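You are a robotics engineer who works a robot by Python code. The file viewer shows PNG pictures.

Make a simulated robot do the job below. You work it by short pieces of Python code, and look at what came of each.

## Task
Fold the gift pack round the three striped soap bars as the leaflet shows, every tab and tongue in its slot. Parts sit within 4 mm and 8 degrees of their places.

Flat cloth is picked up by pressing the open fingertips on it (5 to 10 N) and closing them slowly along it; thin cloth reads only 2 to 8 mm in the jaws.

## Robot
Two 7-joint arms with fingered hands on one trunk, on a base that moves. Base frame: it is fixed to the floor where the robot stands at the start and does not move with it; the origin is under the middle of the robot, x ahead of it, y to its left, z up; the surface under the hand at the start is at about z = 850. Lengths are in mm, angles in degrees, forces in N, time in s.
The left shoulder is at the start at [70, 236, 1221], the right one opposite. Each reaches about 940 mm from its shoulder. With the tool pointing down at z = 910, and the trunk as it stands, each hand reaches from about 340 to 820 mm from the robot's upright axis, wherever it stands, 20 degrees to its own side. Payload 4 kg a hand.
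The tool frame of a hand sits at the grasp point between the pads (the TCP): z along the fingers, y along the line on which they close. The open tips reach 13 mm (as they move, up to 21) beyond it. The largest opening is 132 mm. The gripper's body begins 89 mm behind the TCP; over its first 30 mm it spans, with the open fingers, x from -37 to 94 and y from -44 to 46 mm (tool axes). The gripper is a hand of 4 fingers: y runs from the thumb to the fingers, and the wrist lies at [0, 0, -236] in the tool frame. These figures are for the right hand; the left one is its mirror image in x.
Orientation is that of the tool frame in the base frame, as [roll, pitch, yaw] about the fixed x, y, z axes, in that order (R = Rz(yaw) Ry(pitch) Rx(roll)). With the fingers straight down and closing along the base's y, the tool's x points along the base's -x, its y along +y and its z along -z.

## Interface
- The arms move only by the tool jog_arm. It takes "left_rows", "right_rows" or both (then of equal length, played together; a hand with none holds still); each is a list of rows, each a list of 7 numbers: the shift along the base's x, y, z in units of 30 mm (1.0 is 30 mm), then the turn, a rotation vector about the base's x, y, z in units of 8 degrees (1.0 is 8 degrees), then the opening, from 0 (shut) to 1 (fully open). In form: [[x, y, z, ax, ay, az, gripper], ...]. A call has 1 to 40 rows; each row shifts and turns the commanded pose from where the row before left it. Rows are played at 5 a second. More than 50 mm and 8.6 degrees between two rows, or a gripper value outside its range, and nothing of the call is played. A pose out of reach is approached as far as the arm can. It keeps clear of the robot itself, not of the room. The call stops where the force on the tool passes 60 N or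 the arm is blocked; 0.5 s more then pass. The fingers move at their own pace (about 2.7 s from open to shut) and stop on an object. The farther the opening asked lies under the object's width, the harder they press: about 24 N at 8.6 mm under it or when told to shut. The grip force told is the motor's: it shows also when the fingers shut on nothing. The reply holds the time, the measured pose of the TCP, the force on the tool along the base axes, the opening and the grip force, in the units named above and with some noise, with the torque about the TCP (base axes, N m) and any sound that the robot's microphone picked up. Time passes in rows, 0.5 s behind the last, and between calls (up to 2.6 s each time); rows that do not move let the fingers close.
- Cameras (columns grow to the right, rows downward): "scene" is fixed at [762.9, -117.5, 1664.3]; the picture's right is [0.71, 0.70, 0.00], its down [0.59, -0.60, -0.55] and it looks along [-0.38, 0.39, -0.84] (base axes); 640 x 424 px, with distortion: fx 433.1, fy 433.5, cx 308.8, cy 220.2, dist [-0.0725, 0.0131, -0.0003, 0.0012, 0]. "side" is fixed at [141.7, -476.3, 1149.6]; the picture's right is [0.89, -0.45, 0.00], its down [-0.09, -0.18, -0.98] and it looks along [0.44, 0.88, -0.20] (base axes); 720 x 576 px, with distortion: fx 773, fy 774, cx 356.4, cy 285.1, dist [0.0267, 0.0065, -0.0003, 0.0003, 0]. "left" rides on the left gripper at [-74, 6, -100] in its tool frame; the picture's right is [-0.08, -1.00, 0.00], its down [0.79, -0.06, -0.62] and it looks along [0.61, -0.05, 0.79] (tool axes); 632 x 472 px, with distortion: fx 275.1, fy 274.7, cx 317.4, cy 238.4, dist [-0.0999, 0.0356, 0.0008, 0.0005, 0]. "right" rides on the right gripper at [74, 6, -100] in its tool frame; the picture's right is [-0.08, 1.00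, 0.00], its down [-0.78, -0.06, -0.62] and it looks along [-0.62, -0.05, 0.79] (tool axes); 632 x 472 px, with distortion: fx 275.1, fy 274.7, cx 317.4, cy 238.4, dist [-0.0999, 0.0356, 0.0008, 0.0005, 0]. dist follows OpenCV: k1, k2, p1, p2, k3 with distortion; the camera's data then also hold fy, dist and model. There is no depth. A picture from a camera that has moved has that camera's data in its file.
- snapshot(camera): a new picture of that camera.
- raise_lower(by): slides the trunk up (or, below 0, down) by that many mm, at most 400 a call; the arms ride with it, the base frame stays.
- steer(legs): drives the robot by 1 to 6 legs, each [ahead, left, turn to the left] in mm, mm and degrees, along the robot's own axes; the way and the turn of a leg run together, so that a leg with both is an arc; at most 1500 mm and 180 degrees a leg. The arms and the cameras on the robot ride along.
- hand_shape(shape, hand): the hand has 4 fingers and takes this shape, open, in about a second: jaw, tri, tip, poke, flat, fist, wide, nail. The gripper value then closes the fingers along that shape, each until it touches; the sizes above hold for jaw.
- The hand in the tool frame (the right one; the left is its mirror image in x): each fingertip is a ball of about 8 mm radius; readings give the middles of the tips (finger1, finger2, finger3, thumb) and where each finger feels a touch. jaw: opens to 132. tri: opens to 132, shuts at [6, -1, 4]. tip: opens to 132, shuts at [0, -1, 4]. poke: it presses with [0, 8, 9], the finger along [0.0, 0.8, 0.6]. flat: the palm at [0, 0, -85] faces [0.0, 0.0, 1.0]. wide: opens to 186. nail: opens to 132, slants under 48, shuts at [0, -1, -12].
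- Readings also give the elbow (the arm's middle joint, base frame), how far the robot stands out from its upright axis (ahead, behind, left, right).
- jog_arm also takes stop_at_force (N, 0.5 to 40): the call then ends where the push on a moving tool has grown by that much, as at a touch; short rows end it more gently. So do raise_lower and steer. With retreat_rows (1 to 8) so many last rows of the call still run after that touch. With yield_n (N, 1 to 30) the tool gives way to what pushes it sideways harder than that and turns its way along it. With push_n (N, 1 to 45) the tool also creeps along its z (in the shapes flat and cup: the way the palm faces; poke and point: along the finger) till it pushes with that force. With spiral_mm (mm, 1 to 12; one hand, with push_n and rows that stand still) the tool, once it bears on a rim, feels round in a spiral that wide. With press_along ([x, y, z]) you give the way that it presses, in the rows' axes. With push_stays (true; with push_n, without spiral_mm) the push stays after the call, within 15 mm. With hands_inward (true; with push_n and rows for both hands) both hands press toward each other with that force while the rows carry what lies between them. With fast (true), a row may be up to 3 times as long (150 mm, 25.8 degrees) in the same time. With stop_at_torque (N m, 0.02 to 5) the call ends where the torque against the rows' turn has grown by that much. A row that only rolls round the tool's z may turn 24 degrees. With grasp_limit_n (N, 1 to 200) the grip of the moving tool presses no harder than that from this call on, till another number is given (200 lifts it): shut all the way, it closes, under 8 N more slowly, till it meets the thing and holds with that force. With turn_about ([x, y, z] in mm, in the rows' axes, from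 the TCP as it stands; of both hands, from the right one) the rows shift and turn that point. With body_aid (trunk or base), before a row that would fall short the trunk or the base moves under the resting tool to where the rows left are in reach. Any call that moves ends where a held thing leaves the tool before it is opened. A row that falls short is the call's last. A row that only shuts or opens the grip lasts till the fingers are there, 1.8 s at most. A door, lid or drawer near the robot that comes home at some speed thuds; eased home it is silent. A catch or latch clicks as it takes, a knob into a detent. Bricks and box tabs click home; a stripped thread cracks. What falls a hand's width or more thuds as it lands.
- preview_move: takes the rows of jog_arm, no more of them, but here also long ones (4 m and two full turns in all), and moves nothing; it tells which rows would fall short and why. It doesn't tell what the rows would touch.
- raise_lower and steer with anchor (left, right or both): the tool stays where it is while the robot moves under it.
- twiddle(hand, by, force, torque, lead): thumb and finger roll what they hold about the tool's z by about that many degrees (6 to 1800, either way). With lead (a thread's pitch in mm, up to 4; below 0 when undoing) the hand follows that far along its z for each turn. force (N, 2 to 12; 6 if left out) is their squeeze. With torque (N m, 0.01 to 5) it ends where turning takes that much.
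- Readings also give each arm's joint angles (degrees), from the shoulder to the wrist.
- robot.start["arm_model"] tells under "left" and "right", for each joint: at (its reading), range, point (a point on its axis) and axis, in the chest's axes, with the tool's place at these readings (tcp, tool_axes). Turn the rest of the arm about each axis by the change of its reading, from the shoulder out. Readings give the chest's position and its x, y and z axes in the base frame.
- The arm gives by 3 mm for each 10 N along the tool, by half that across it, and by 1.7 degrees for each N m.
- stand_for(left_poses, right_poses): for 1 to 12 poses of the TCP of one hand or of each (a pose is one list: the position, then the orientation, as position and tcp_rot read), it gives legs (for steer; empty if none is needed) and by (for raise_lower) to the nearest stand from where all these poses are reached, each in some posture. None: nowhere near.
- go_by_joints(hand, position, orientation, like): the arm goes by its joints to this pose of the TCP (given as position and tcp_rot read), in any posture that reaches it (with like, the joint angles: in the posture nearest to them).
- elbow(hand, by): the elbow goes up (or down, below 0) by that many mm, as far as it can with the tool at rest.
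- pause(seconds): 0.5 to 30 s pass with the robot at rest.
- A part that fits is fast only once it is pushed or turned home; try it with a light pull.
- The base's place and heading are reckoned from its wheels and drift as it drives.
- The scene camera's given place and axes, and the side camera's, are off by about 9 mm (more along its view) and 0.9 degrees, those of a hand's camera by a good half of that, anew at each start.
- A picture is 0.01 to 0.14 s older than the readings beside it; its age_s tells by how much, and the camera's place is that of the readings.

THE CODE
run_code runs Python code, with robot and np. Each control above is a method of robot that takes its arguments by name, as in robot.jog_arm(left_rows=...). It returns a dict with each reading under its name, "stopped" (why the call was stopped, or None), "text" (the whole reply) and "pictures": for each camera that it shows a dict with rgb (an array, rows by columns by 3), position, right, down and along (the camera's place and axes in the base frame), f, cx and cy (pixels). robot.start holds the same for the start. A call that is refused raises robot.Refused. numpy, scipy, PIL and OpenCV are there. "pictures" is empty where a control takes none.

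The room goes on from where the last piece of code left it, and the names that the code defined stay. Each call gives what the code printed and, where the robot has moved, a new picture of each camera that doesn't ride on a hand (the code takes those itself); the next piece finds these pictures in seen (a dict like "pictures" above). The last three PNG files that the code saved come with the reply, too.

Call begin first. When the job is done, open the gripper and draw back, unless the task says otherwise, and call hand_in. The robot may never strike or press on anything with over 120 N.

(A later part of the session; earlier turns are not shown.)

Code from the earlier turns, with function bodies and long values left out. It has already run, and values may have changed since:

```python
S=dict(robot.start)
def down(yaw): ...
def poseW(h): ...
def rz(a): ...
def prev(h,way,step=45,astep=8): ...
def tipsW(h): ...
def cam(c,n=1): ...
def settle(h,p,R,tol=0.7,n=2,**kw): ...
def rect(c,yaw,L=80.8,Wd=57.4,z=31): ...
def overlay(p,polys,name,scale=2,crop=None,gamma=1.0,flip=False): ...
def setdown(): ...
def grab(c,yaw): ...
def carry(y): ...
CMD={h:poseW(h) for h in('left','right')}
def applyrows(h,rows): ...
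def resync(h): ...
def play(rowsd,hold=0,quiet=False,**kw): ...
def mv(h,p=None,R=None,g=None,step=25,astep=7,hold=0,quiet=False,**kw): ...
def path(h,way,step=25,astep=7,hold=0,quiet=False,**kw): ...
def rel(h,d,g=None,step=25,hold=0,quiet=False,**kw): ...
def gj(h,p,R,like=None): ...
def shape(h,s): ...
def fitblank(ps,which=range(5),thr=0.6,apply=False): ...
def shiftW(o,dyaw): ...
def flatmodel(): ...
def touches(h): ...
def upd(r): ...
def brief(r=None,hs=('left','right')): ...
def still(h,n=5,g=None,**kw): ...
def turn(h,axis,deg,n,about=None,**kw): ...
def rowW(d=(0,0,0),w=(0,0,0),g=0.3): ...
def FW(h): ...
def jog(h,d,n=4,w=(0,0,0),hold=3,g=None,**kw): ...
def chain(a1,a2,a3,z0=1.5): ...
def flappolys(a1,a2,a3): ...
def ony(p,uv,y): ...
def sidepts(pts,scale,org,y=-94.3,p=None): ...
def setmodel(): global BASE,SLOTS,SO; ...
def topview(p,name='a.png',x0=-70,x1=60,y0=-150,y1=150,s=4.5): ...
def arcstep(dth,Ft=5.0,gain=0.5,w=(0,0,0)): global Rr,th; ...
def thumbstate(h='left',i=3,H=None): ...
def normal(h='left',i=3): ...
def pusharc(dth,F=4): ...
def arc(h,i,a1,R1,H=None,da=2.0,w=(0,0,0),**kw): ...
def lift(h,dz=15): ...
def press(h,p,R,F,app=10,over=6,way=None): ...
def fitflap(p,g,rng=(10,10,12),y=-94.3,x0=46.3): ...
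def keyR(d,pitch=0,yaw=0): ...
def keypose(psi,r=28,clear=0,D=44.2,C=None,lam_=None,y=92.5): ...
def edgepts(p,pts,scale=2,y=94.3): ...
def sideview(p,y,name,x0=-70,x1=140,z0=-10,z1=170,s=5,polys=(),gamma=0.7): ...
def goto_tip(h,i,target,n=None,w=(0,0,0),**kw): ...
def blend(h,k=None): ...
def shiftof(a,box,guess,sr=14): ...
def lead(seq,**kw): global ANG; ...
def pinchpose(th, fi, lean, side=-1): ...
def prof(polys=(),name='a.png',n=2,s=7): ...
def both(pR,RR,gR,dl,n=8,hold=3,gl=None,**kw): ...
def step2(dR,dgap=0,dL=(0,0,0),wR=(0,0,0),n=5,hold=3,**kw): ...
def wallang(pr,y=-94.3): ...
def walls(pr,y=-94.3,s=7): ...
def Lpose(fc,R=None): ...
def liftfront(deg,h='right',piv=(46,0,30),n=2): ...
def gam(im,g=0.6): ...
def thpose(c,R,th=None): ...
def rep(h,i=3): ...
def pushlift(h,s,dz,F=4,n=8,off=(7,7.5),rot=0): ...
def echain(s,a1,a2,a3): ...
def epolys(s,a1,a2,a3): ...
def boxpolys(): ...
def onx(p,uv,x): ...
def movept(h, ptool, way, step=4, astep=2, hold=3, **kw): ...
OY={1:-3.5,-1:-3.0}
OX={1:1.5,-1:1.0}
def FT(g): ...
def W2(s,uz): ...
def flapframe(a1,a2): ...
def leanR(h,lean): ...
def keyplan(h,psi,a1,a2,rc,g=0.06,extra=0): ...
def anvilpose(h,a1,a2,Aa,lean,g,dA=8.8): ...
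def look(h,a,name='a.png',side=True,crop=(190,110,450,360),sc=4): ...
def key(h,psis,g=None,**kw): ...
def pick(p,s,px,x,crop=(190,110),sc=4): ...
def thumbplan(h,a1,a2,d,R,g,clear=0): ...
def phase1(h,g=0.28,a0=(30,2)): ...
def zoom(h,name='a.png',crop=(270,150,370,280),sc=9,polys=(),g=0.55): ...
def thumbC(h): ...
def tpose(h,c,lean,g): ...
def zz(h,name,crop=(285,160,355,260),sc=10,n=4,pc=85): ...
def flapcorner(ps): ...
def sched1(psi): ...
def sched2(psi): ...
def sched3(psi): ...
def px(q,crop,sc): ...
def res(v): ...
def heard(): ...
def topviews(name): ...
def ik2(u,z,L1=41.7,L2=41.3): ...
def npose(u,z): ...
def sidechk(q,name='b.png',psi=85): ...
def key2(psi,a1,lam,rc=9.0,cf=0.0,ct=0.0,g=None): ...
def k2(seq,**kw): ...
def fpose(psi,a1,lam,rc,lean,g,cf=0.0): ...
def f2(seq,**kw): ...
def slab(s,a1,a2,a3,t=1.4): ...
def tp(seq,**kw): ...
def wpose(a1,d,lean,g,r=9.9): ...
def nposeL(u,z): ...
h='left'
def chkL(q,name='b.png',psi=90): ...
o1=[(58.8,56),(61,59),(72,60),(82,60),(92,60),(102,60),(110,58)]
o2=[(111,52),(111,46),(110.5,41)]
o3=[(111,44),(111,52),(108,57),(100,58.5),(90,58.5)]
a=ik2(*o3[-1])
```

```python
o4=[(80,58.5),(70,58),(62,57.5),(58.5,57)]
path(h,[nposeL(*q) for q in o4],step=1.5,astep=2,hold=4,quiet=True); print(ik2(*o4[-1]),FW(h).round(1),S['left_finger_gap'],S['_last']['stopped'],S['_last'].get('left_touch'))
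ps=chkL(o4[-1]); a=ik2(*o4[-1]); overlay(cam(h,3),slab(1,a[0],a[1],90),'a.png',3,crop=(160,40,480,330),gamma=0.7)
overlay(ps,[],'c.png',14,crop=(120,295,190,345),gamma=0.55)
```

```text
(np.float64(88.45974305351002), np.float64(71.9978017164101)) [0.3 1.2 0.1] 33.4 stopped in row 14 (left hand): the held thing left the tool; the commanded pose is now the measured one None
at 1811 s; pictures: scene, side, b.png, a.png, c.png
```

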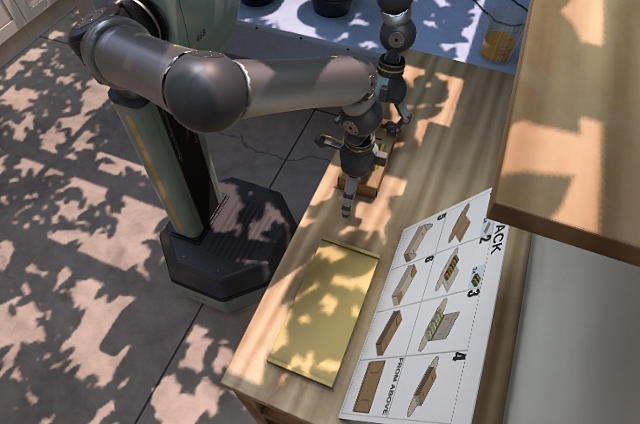

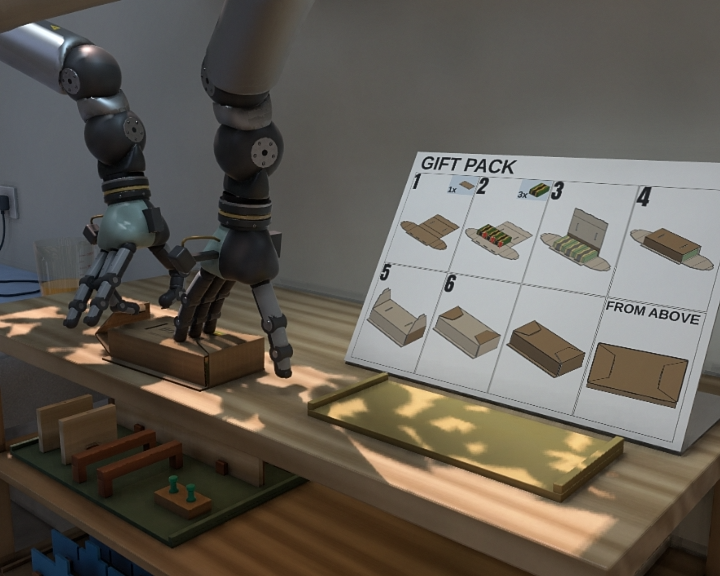

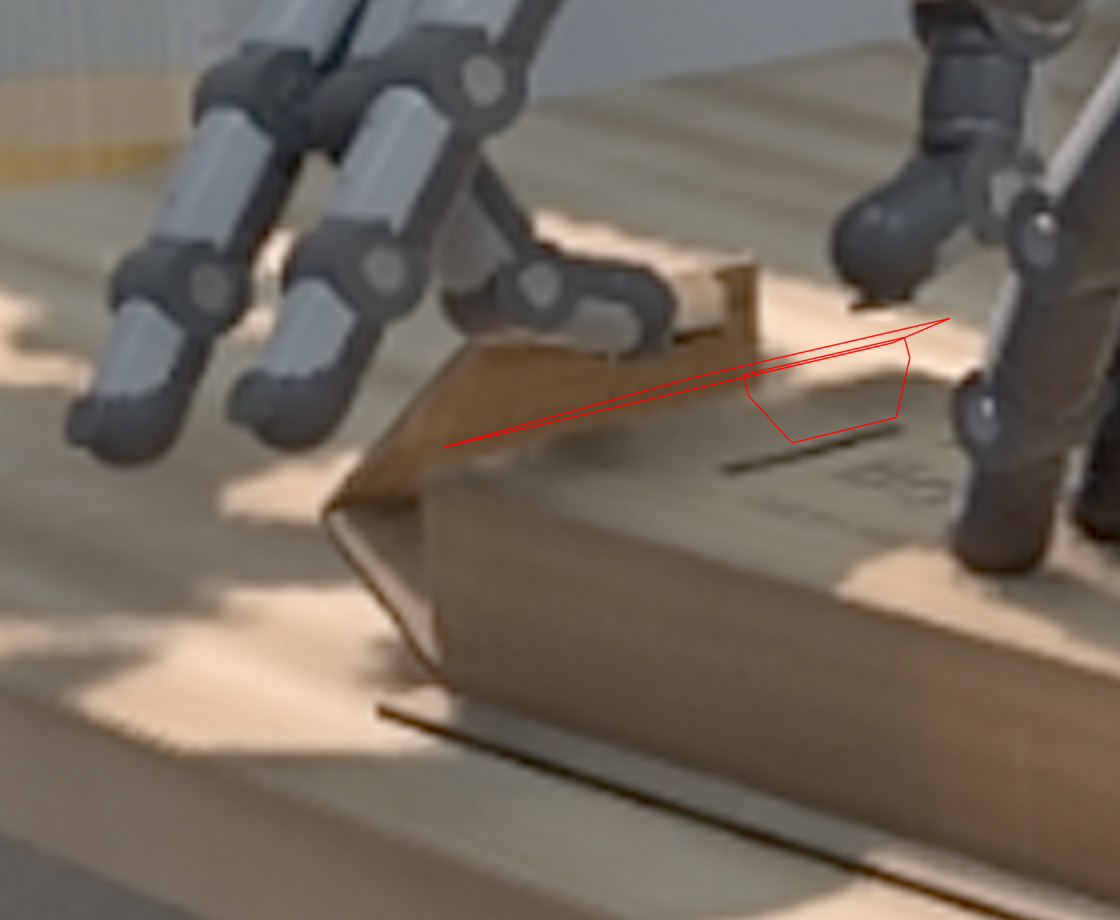

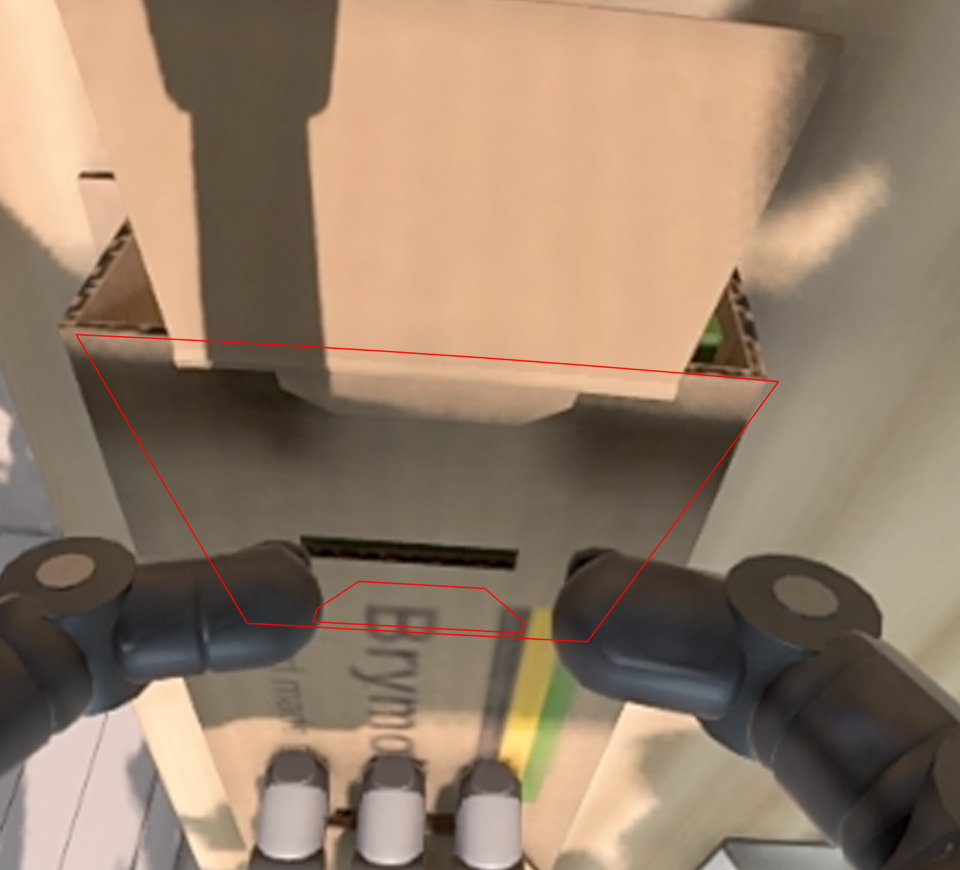

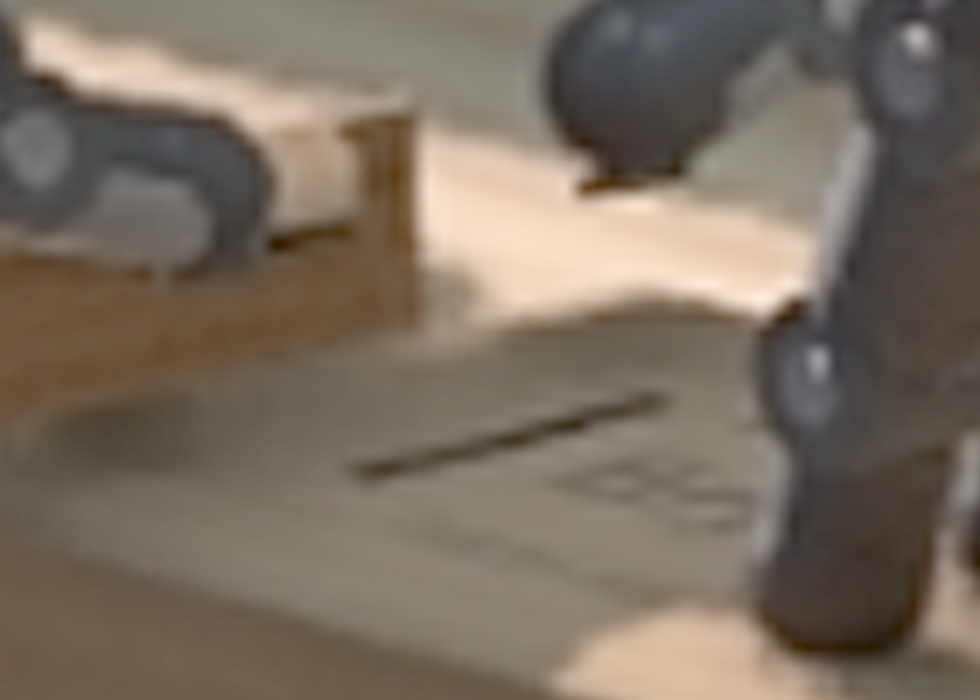

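```python
h='left'; resync(h)
jog(h,(0,0,30),n=6,hold=0,quiet=True); jog(h,(0,15,35),n=5,hold=1,quiet=True)
path(h,[([0,125,135],down(90),None),([0,135,135],down(180),None)],step=10,astep=6,hold=1,quiet=True); print(S['_last']['stopped'])
shape(h,'jaw'); resync(h)
still(h,8,g=0.55,quiet=True)
def wposeL(a1,d,lean,g,r=9.9):
    c,s_=np.cos(np.radians(a1)),np.sin(np.radians(a1))
    return tpose('left',W2(1,np.array([96.3+d*c+r*s_,1.5+d*s_-r*c])),lean,g)
w=[tpose(h,W2(1,(158,60)),-40,0.55),tpose(h,W2(1,(152,18)),-40,0.55)]
prev(h,w+[wposeL(60,39,-40,0.5),wposeL(90,36,-27,0.25)])
r=path(h,w[:1],step=8,astep=3,hold=4,quiet=True); rep(h); print(tipsW(h).round(1))
p=cam(h,4); overlay(p,slab(1,35,90,90),'a.png',5,crop=(200,110,420,320),gamma=0.6)
ps=cam('side',4); overlay(ps,slab(1,35,90,90),'b.png',8,crop=(55,270,195,385),gamma=0.6)
```

```text
None
PREVIEW 9 rows: every row is in reach
left fingertips at the last pose, as now bent (base frame): [[341.0, 491.0, 919.0], [362.0, 500.0, 920.0], [383.0, 510.0, 919.0], [329.0, 575.0, 879.0]]
l c [  5.2 149.7  61.2] F [-0.3  0.1  0.2] n None [] None []
[[-17.2  80.1 117.3]
 [  5.1  79.5 119.2]
 [ 28.3  80.9 118.6]
 [  5.2 149.7  61.2]]
at 1828 s; pictures: scene, side, a.png, b.png
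```

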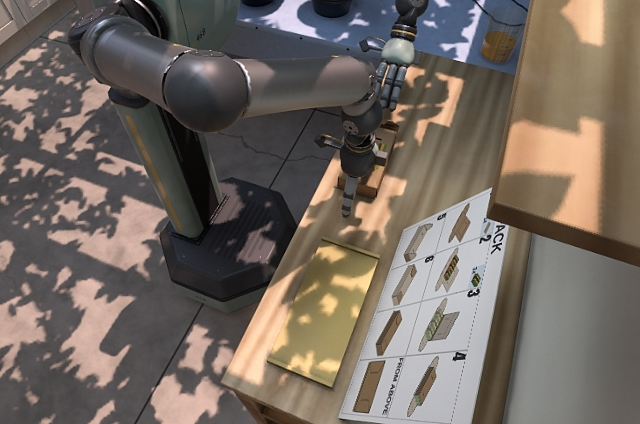

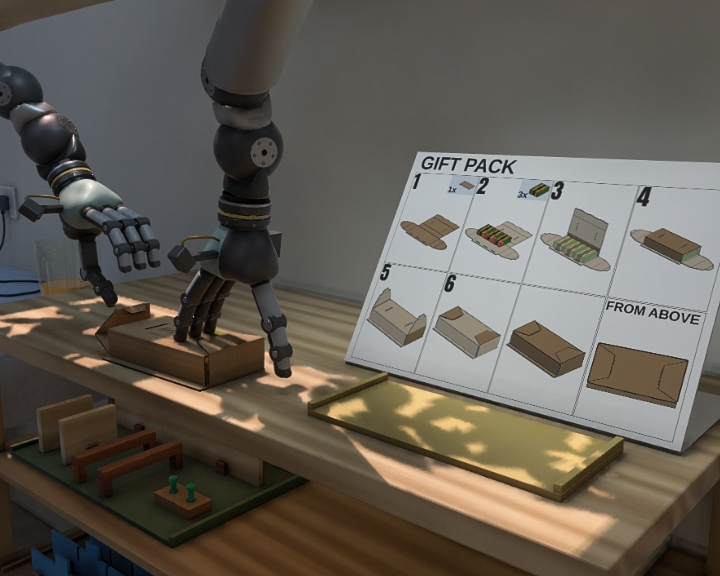

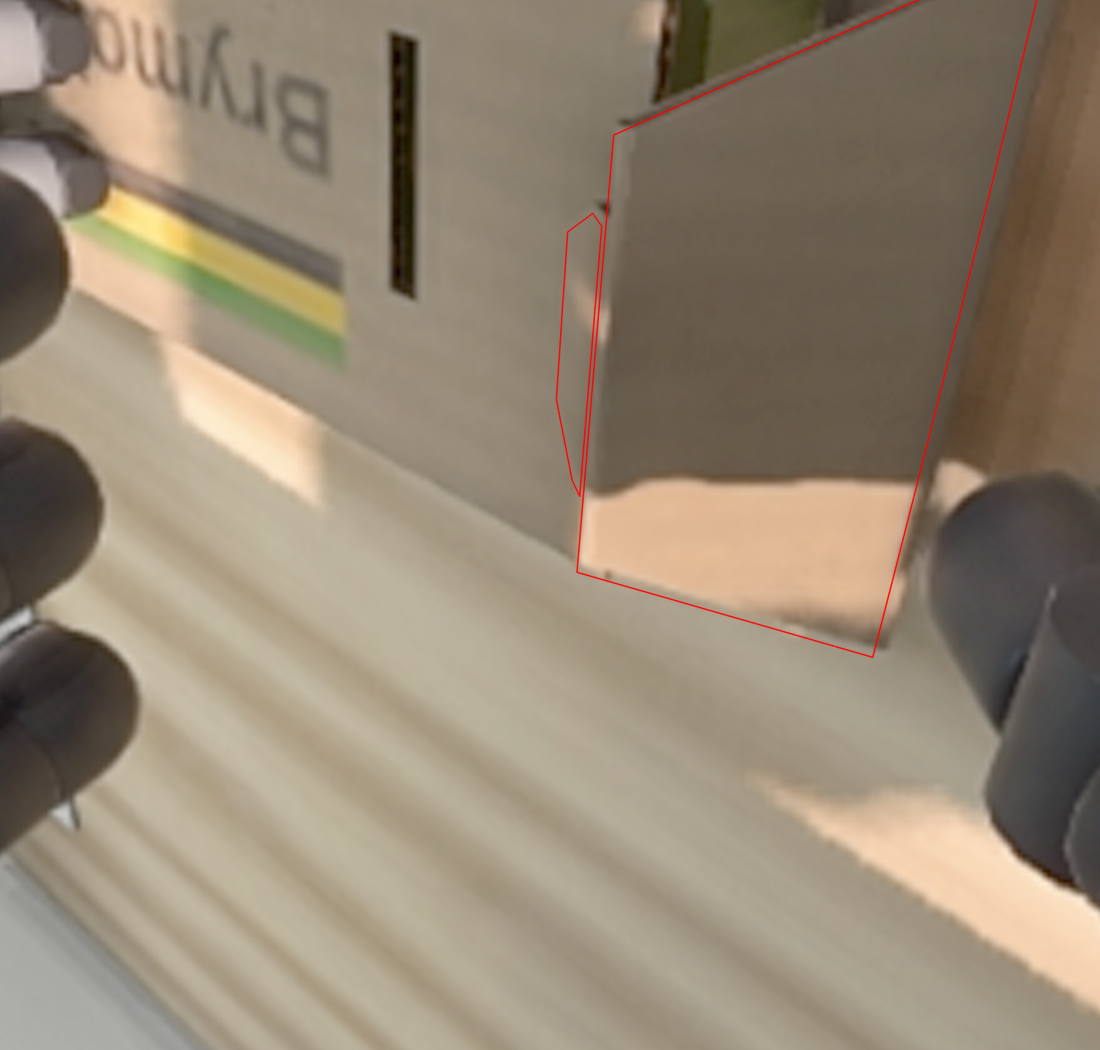

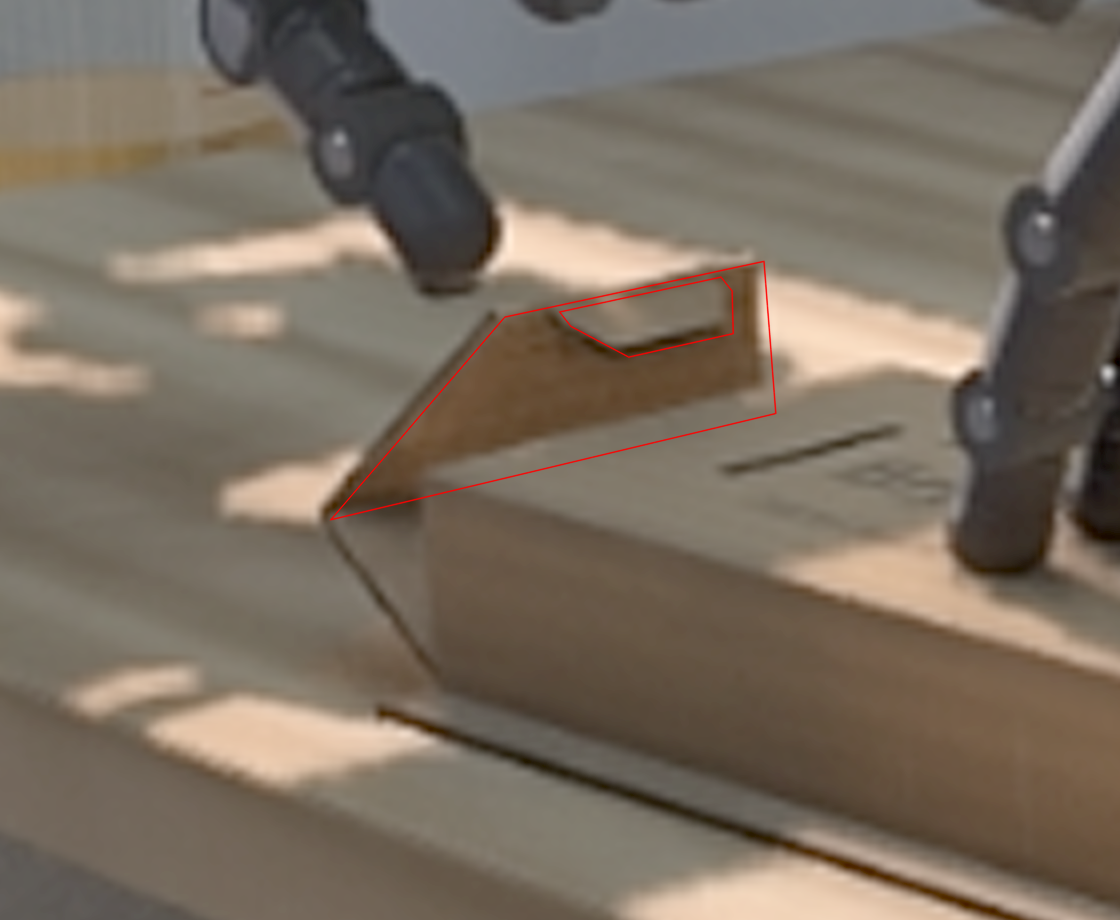

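```python
OY[1]=-8.2; OX[1]=5.2
r=path(h,[tpose(h,W2(1,(150,19)),-40,0.55)],step=4,astep=2,hold=2,stop_at_force=2.5,quiet=True); rep(h)
assert not r['stopped']
r=path(h,[tpose(h,W2(1,(138,19.5)),-40,0.55),wposeL(42,40.5,-40,0.55),wposeL(50,40,-40,0.55)],step=1.8,astep=2,hold=3,stop_at_force=5,quiet=True); rep(h)
if not r['stopped']:
    r=path(h,[wposeL(58,39.5,-40,0.46),wposeL(66,39,-40,0.36)],step=1.8,astep=2,hold=5,stop_at_force=5,quiet=True); rep(h)
print(tipsW(h).round(1)); rep('right',1)
p=cam(h,4); overlay(p,slab(1,66,89,89),'a.png',5,crop=(200,110,420,320),gamma=0.6)
ps=cam('side',4); overlay(ps,slab(1,66,89,89),'b.png',8,crop=(65,270,205,385),gamma=0.6)
```

```text
l c [  6.2 139.9  20.2] F [ 0.2  0.1 -0.1] n None [] None []
l c [  5.8 119.9  26.2] F [-0.5  1.  -0.6] n [ 1.5 -7.   5.2] [3] None []
l c [  4.9 113.7  32. ] F [ 0.   1.5 -0.2] n [ 0.4 -7.7  3.8] [3] None []
[[-18.2  61.7  73. ]
 [  4.9  60.8  74.3]
 [ 27.6  62.   73. ]
 [  4.9 113.7  32. ]]
r c [ -0.4 -31.7  46. ] F [-0.   0.3 17.6] n [ 0.  -0.  -6.3] [0, 1, 2] None []
at 1838 s; pictures: scene, side, a.png, b.png
```

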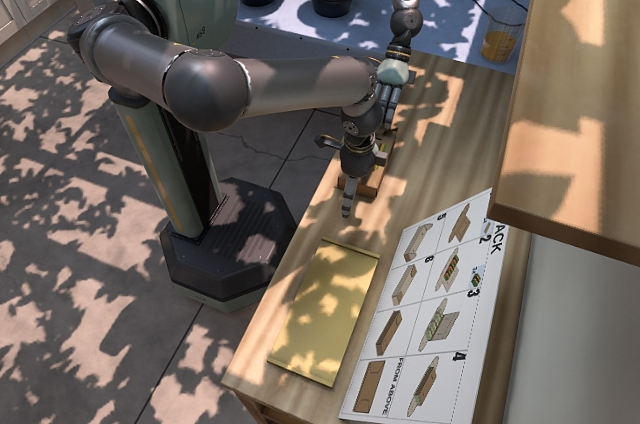

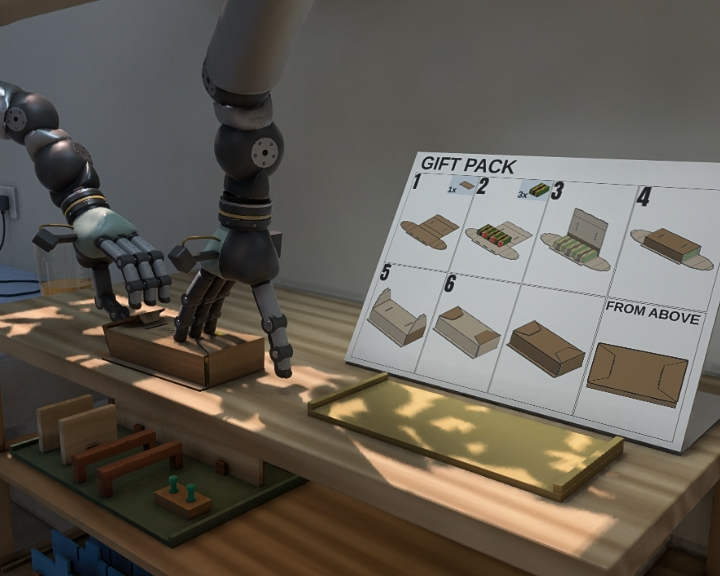

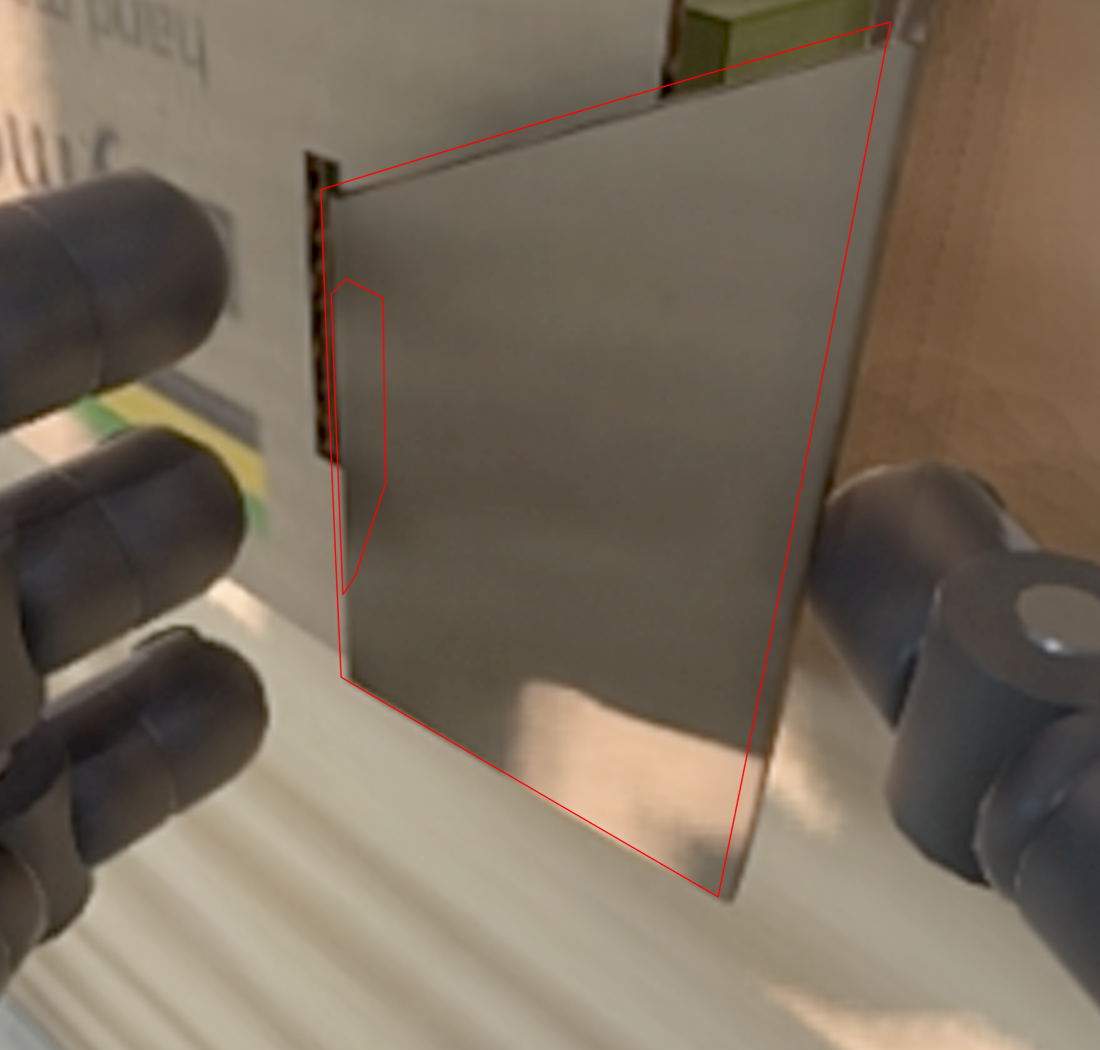

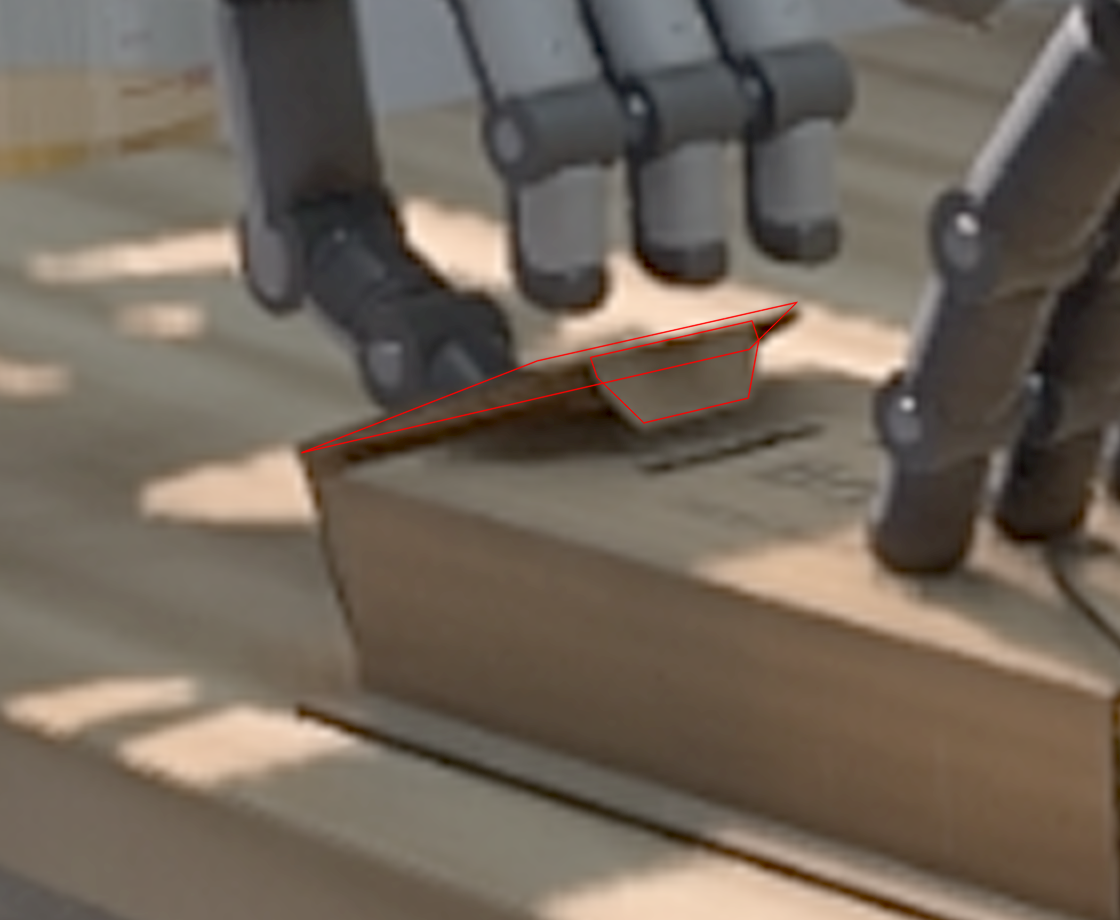

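```python
r=path(h,[wposeL(74,37.5,-38,0.36),wposeL(80,36.5,-36,0.36)],step=1.5,astep=2,hold=4,stop_at_force=5,quiet=True); rep(h)
ps=cam('side',4); overlay(ps,slab(1,80,84,92),'c.png',10,crop=(90,285,200,365),gamma=0.6)
r=path(h,[wposeL(84,36,-33,0.36)],step=1.0,astep=1.5,hold=3,stop_at_force=4,quiet=True); rep(h)
r=path(h,[wposeL(88,35.5,-31,0.36)],step=1.0,astep=1.5,hold=4,stop_at_force=4,quiet=True); rep(h)
print(tipsW(h).round(1))
p=cam(h,4); overlay(p,slab(1,88,84,90),'a.png',5,crop=(200,110,420,320),gamma=0.6)
ps=cam('side',4); overlay(ps,[],'b.png',10,crop=(90,285,200,365),gamma=0.6)
```

```text
l c [  5.4 103.3  35.9] F [-0.2  2.4  0.5] n [ 0.6 -7.5  1. ] [3] None []
l c [  5.4 100.4  36.3] F [-0.4  1.8 -0. ] n [ 0.5 -8.2 -0.4] [3] None []
l c [ 4.2 99.3 36.4] F [1.1 2.5 0.6] n [-0.1 -8.   0.3] [3] None []
[[-19.2  43.2  67. ]
 [  3.9  42.1  68.2]
 [ 26.6  43.4  67.1]
 [  4.2  99.3  36.4]]
at 1845 s; pictures: scene, side, c.png, a.png, b.png
```

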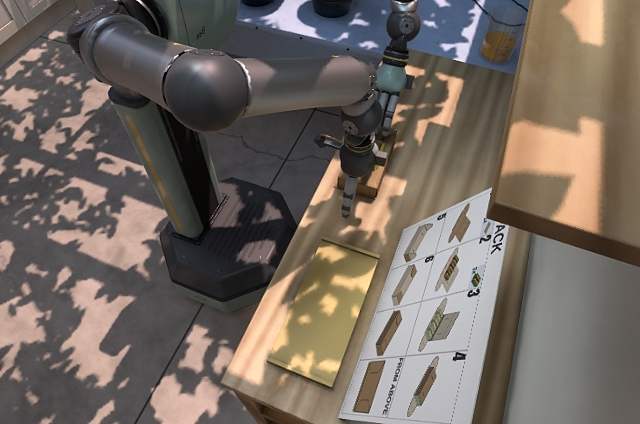

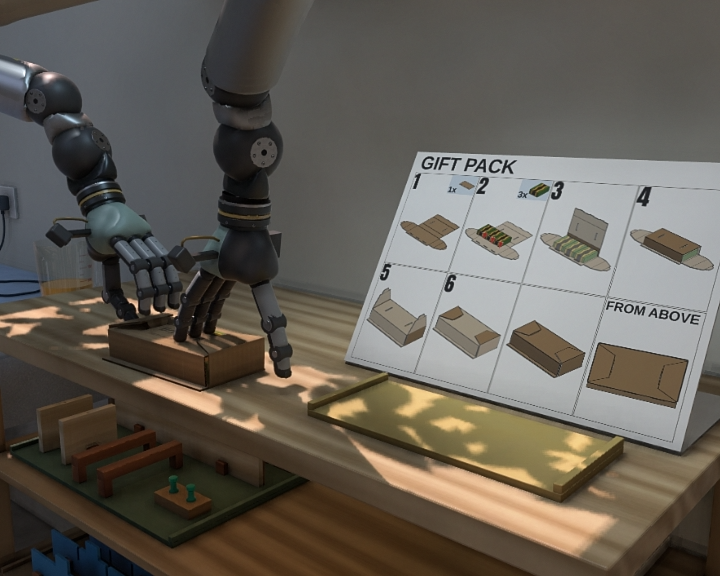

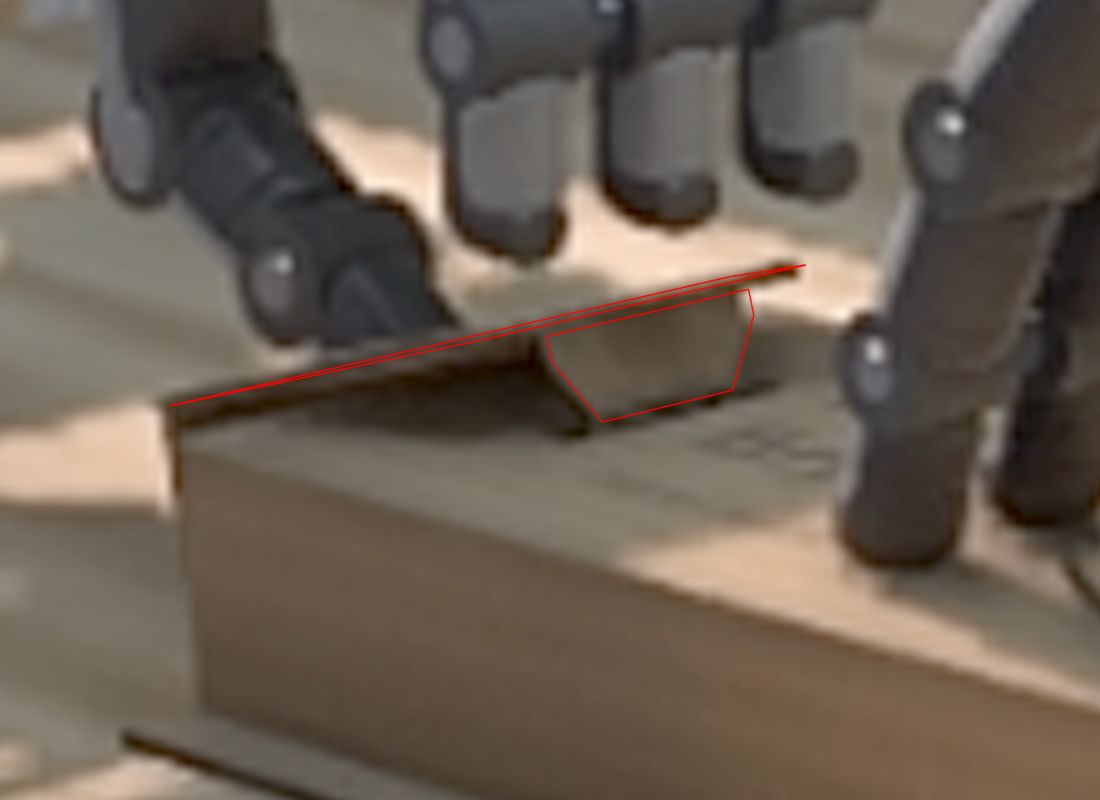

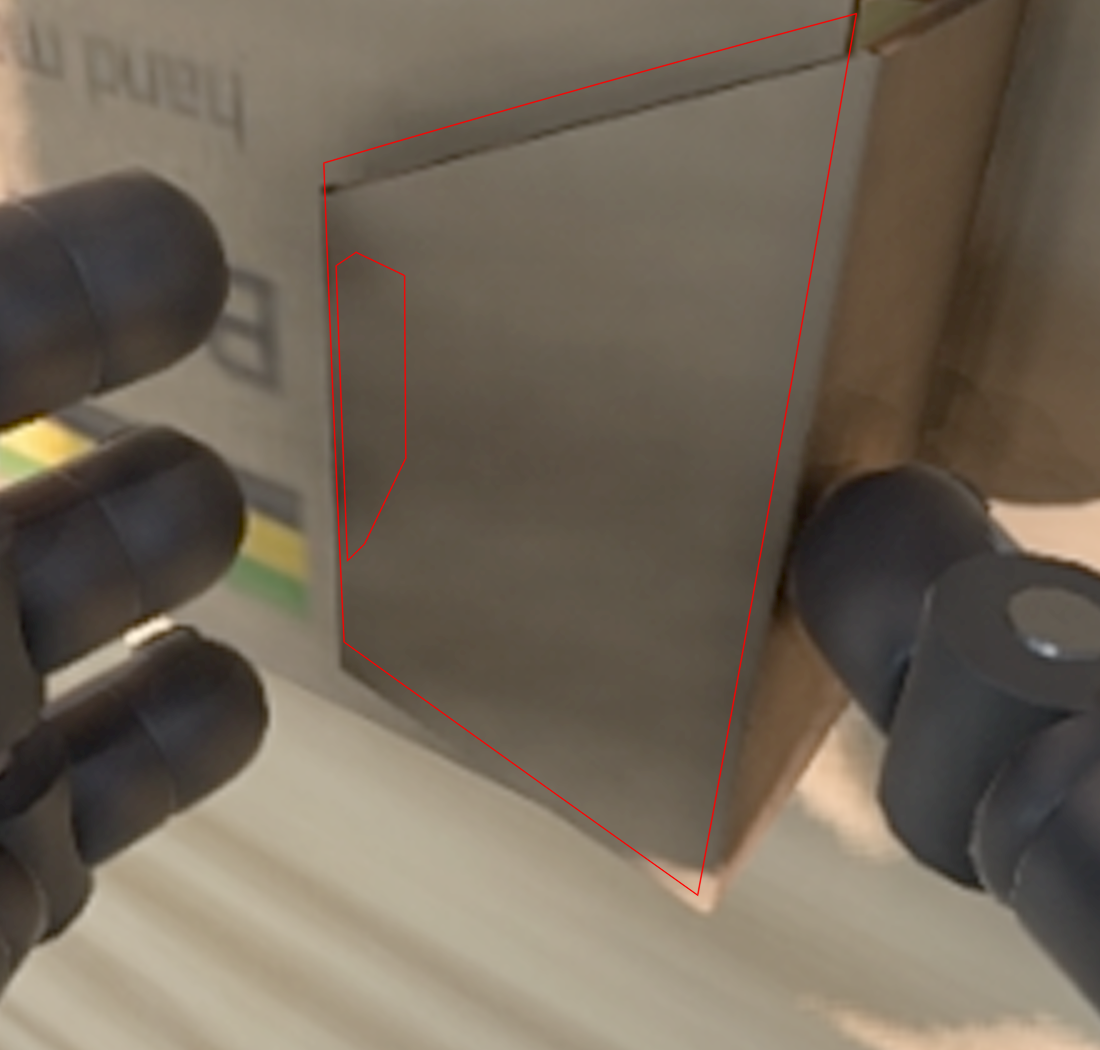

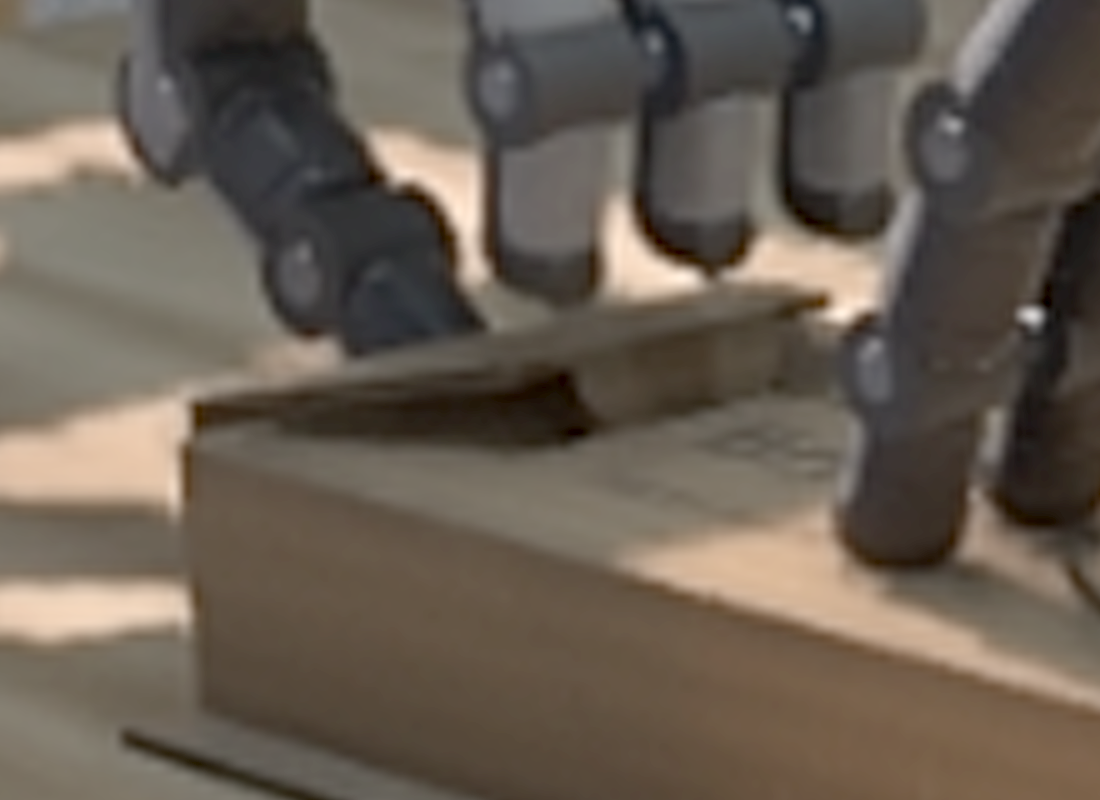

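```python
OX[1]=6.0
r=path(h,[wposeL(88.5,36,-35,0.30),wposeL(89,36.5,-36,0.245)],step=0.8,astep=1.0,hold=6,stop_at_force=4,quiet=True); rep(h)
r=path(h,[wposeL(89.5,36.5,-30,0.245),wposeL(90.5,36,-27,0.245)],step=0.8,astep=1.2,hold=4,stop_at_force=4,quiet=True); rep(h)
print(S['left_finger_gap'],tipsW(h).round(1))
ps=cam('side',4); overlay(ps,[],'c.png',10,crop=(90,285,200,365),gamma=0.6)
r=jog(h,(0,0,-4),n=5,hold=3,stop_at_force=6,quiet=True); rep(h); print(tipsW(h).round(1))
p=cam(h,4); overlay(p,[],'a.png',5,crop=(200,110,420,320),gamma=0.6)
ps=cam('side',4); overlay(ps,[],'b.png',10,crop=(90,285,200,365),gamma=0.6)
```

```text
l c [ 6.4 99.  38.2] F [-0.3  2.  -0.1] n [ 0.4 -7.6 -0.7] [3] None []
l c [ 5.8 97.4 38.1] F [0.2 2.4 1. ] n [ 0.6 -8.4  0.8] [3] None []
32.3 [[-16.1  52.1  58.7]
 [  6.2  52.2  58.9]
 [ 30.   51.6  60. ]
 [  5.8  97.4  38.1]]
l c [ 5.9 96.5 36.1] F [-0.3  2.8  3.3] n [ 0.4 -8.1 -0.4] [0, 1, 2, 3] None ['heard: click']
[[-16.4  51.9  56.1]
 [  4.8  53.4  56.1]
 [ 29.1  52.5  55.8]
 [  5.9  96.5  36.1]]
at 1853 s; pictures: scene, side, c.png, a.png, b.png
```

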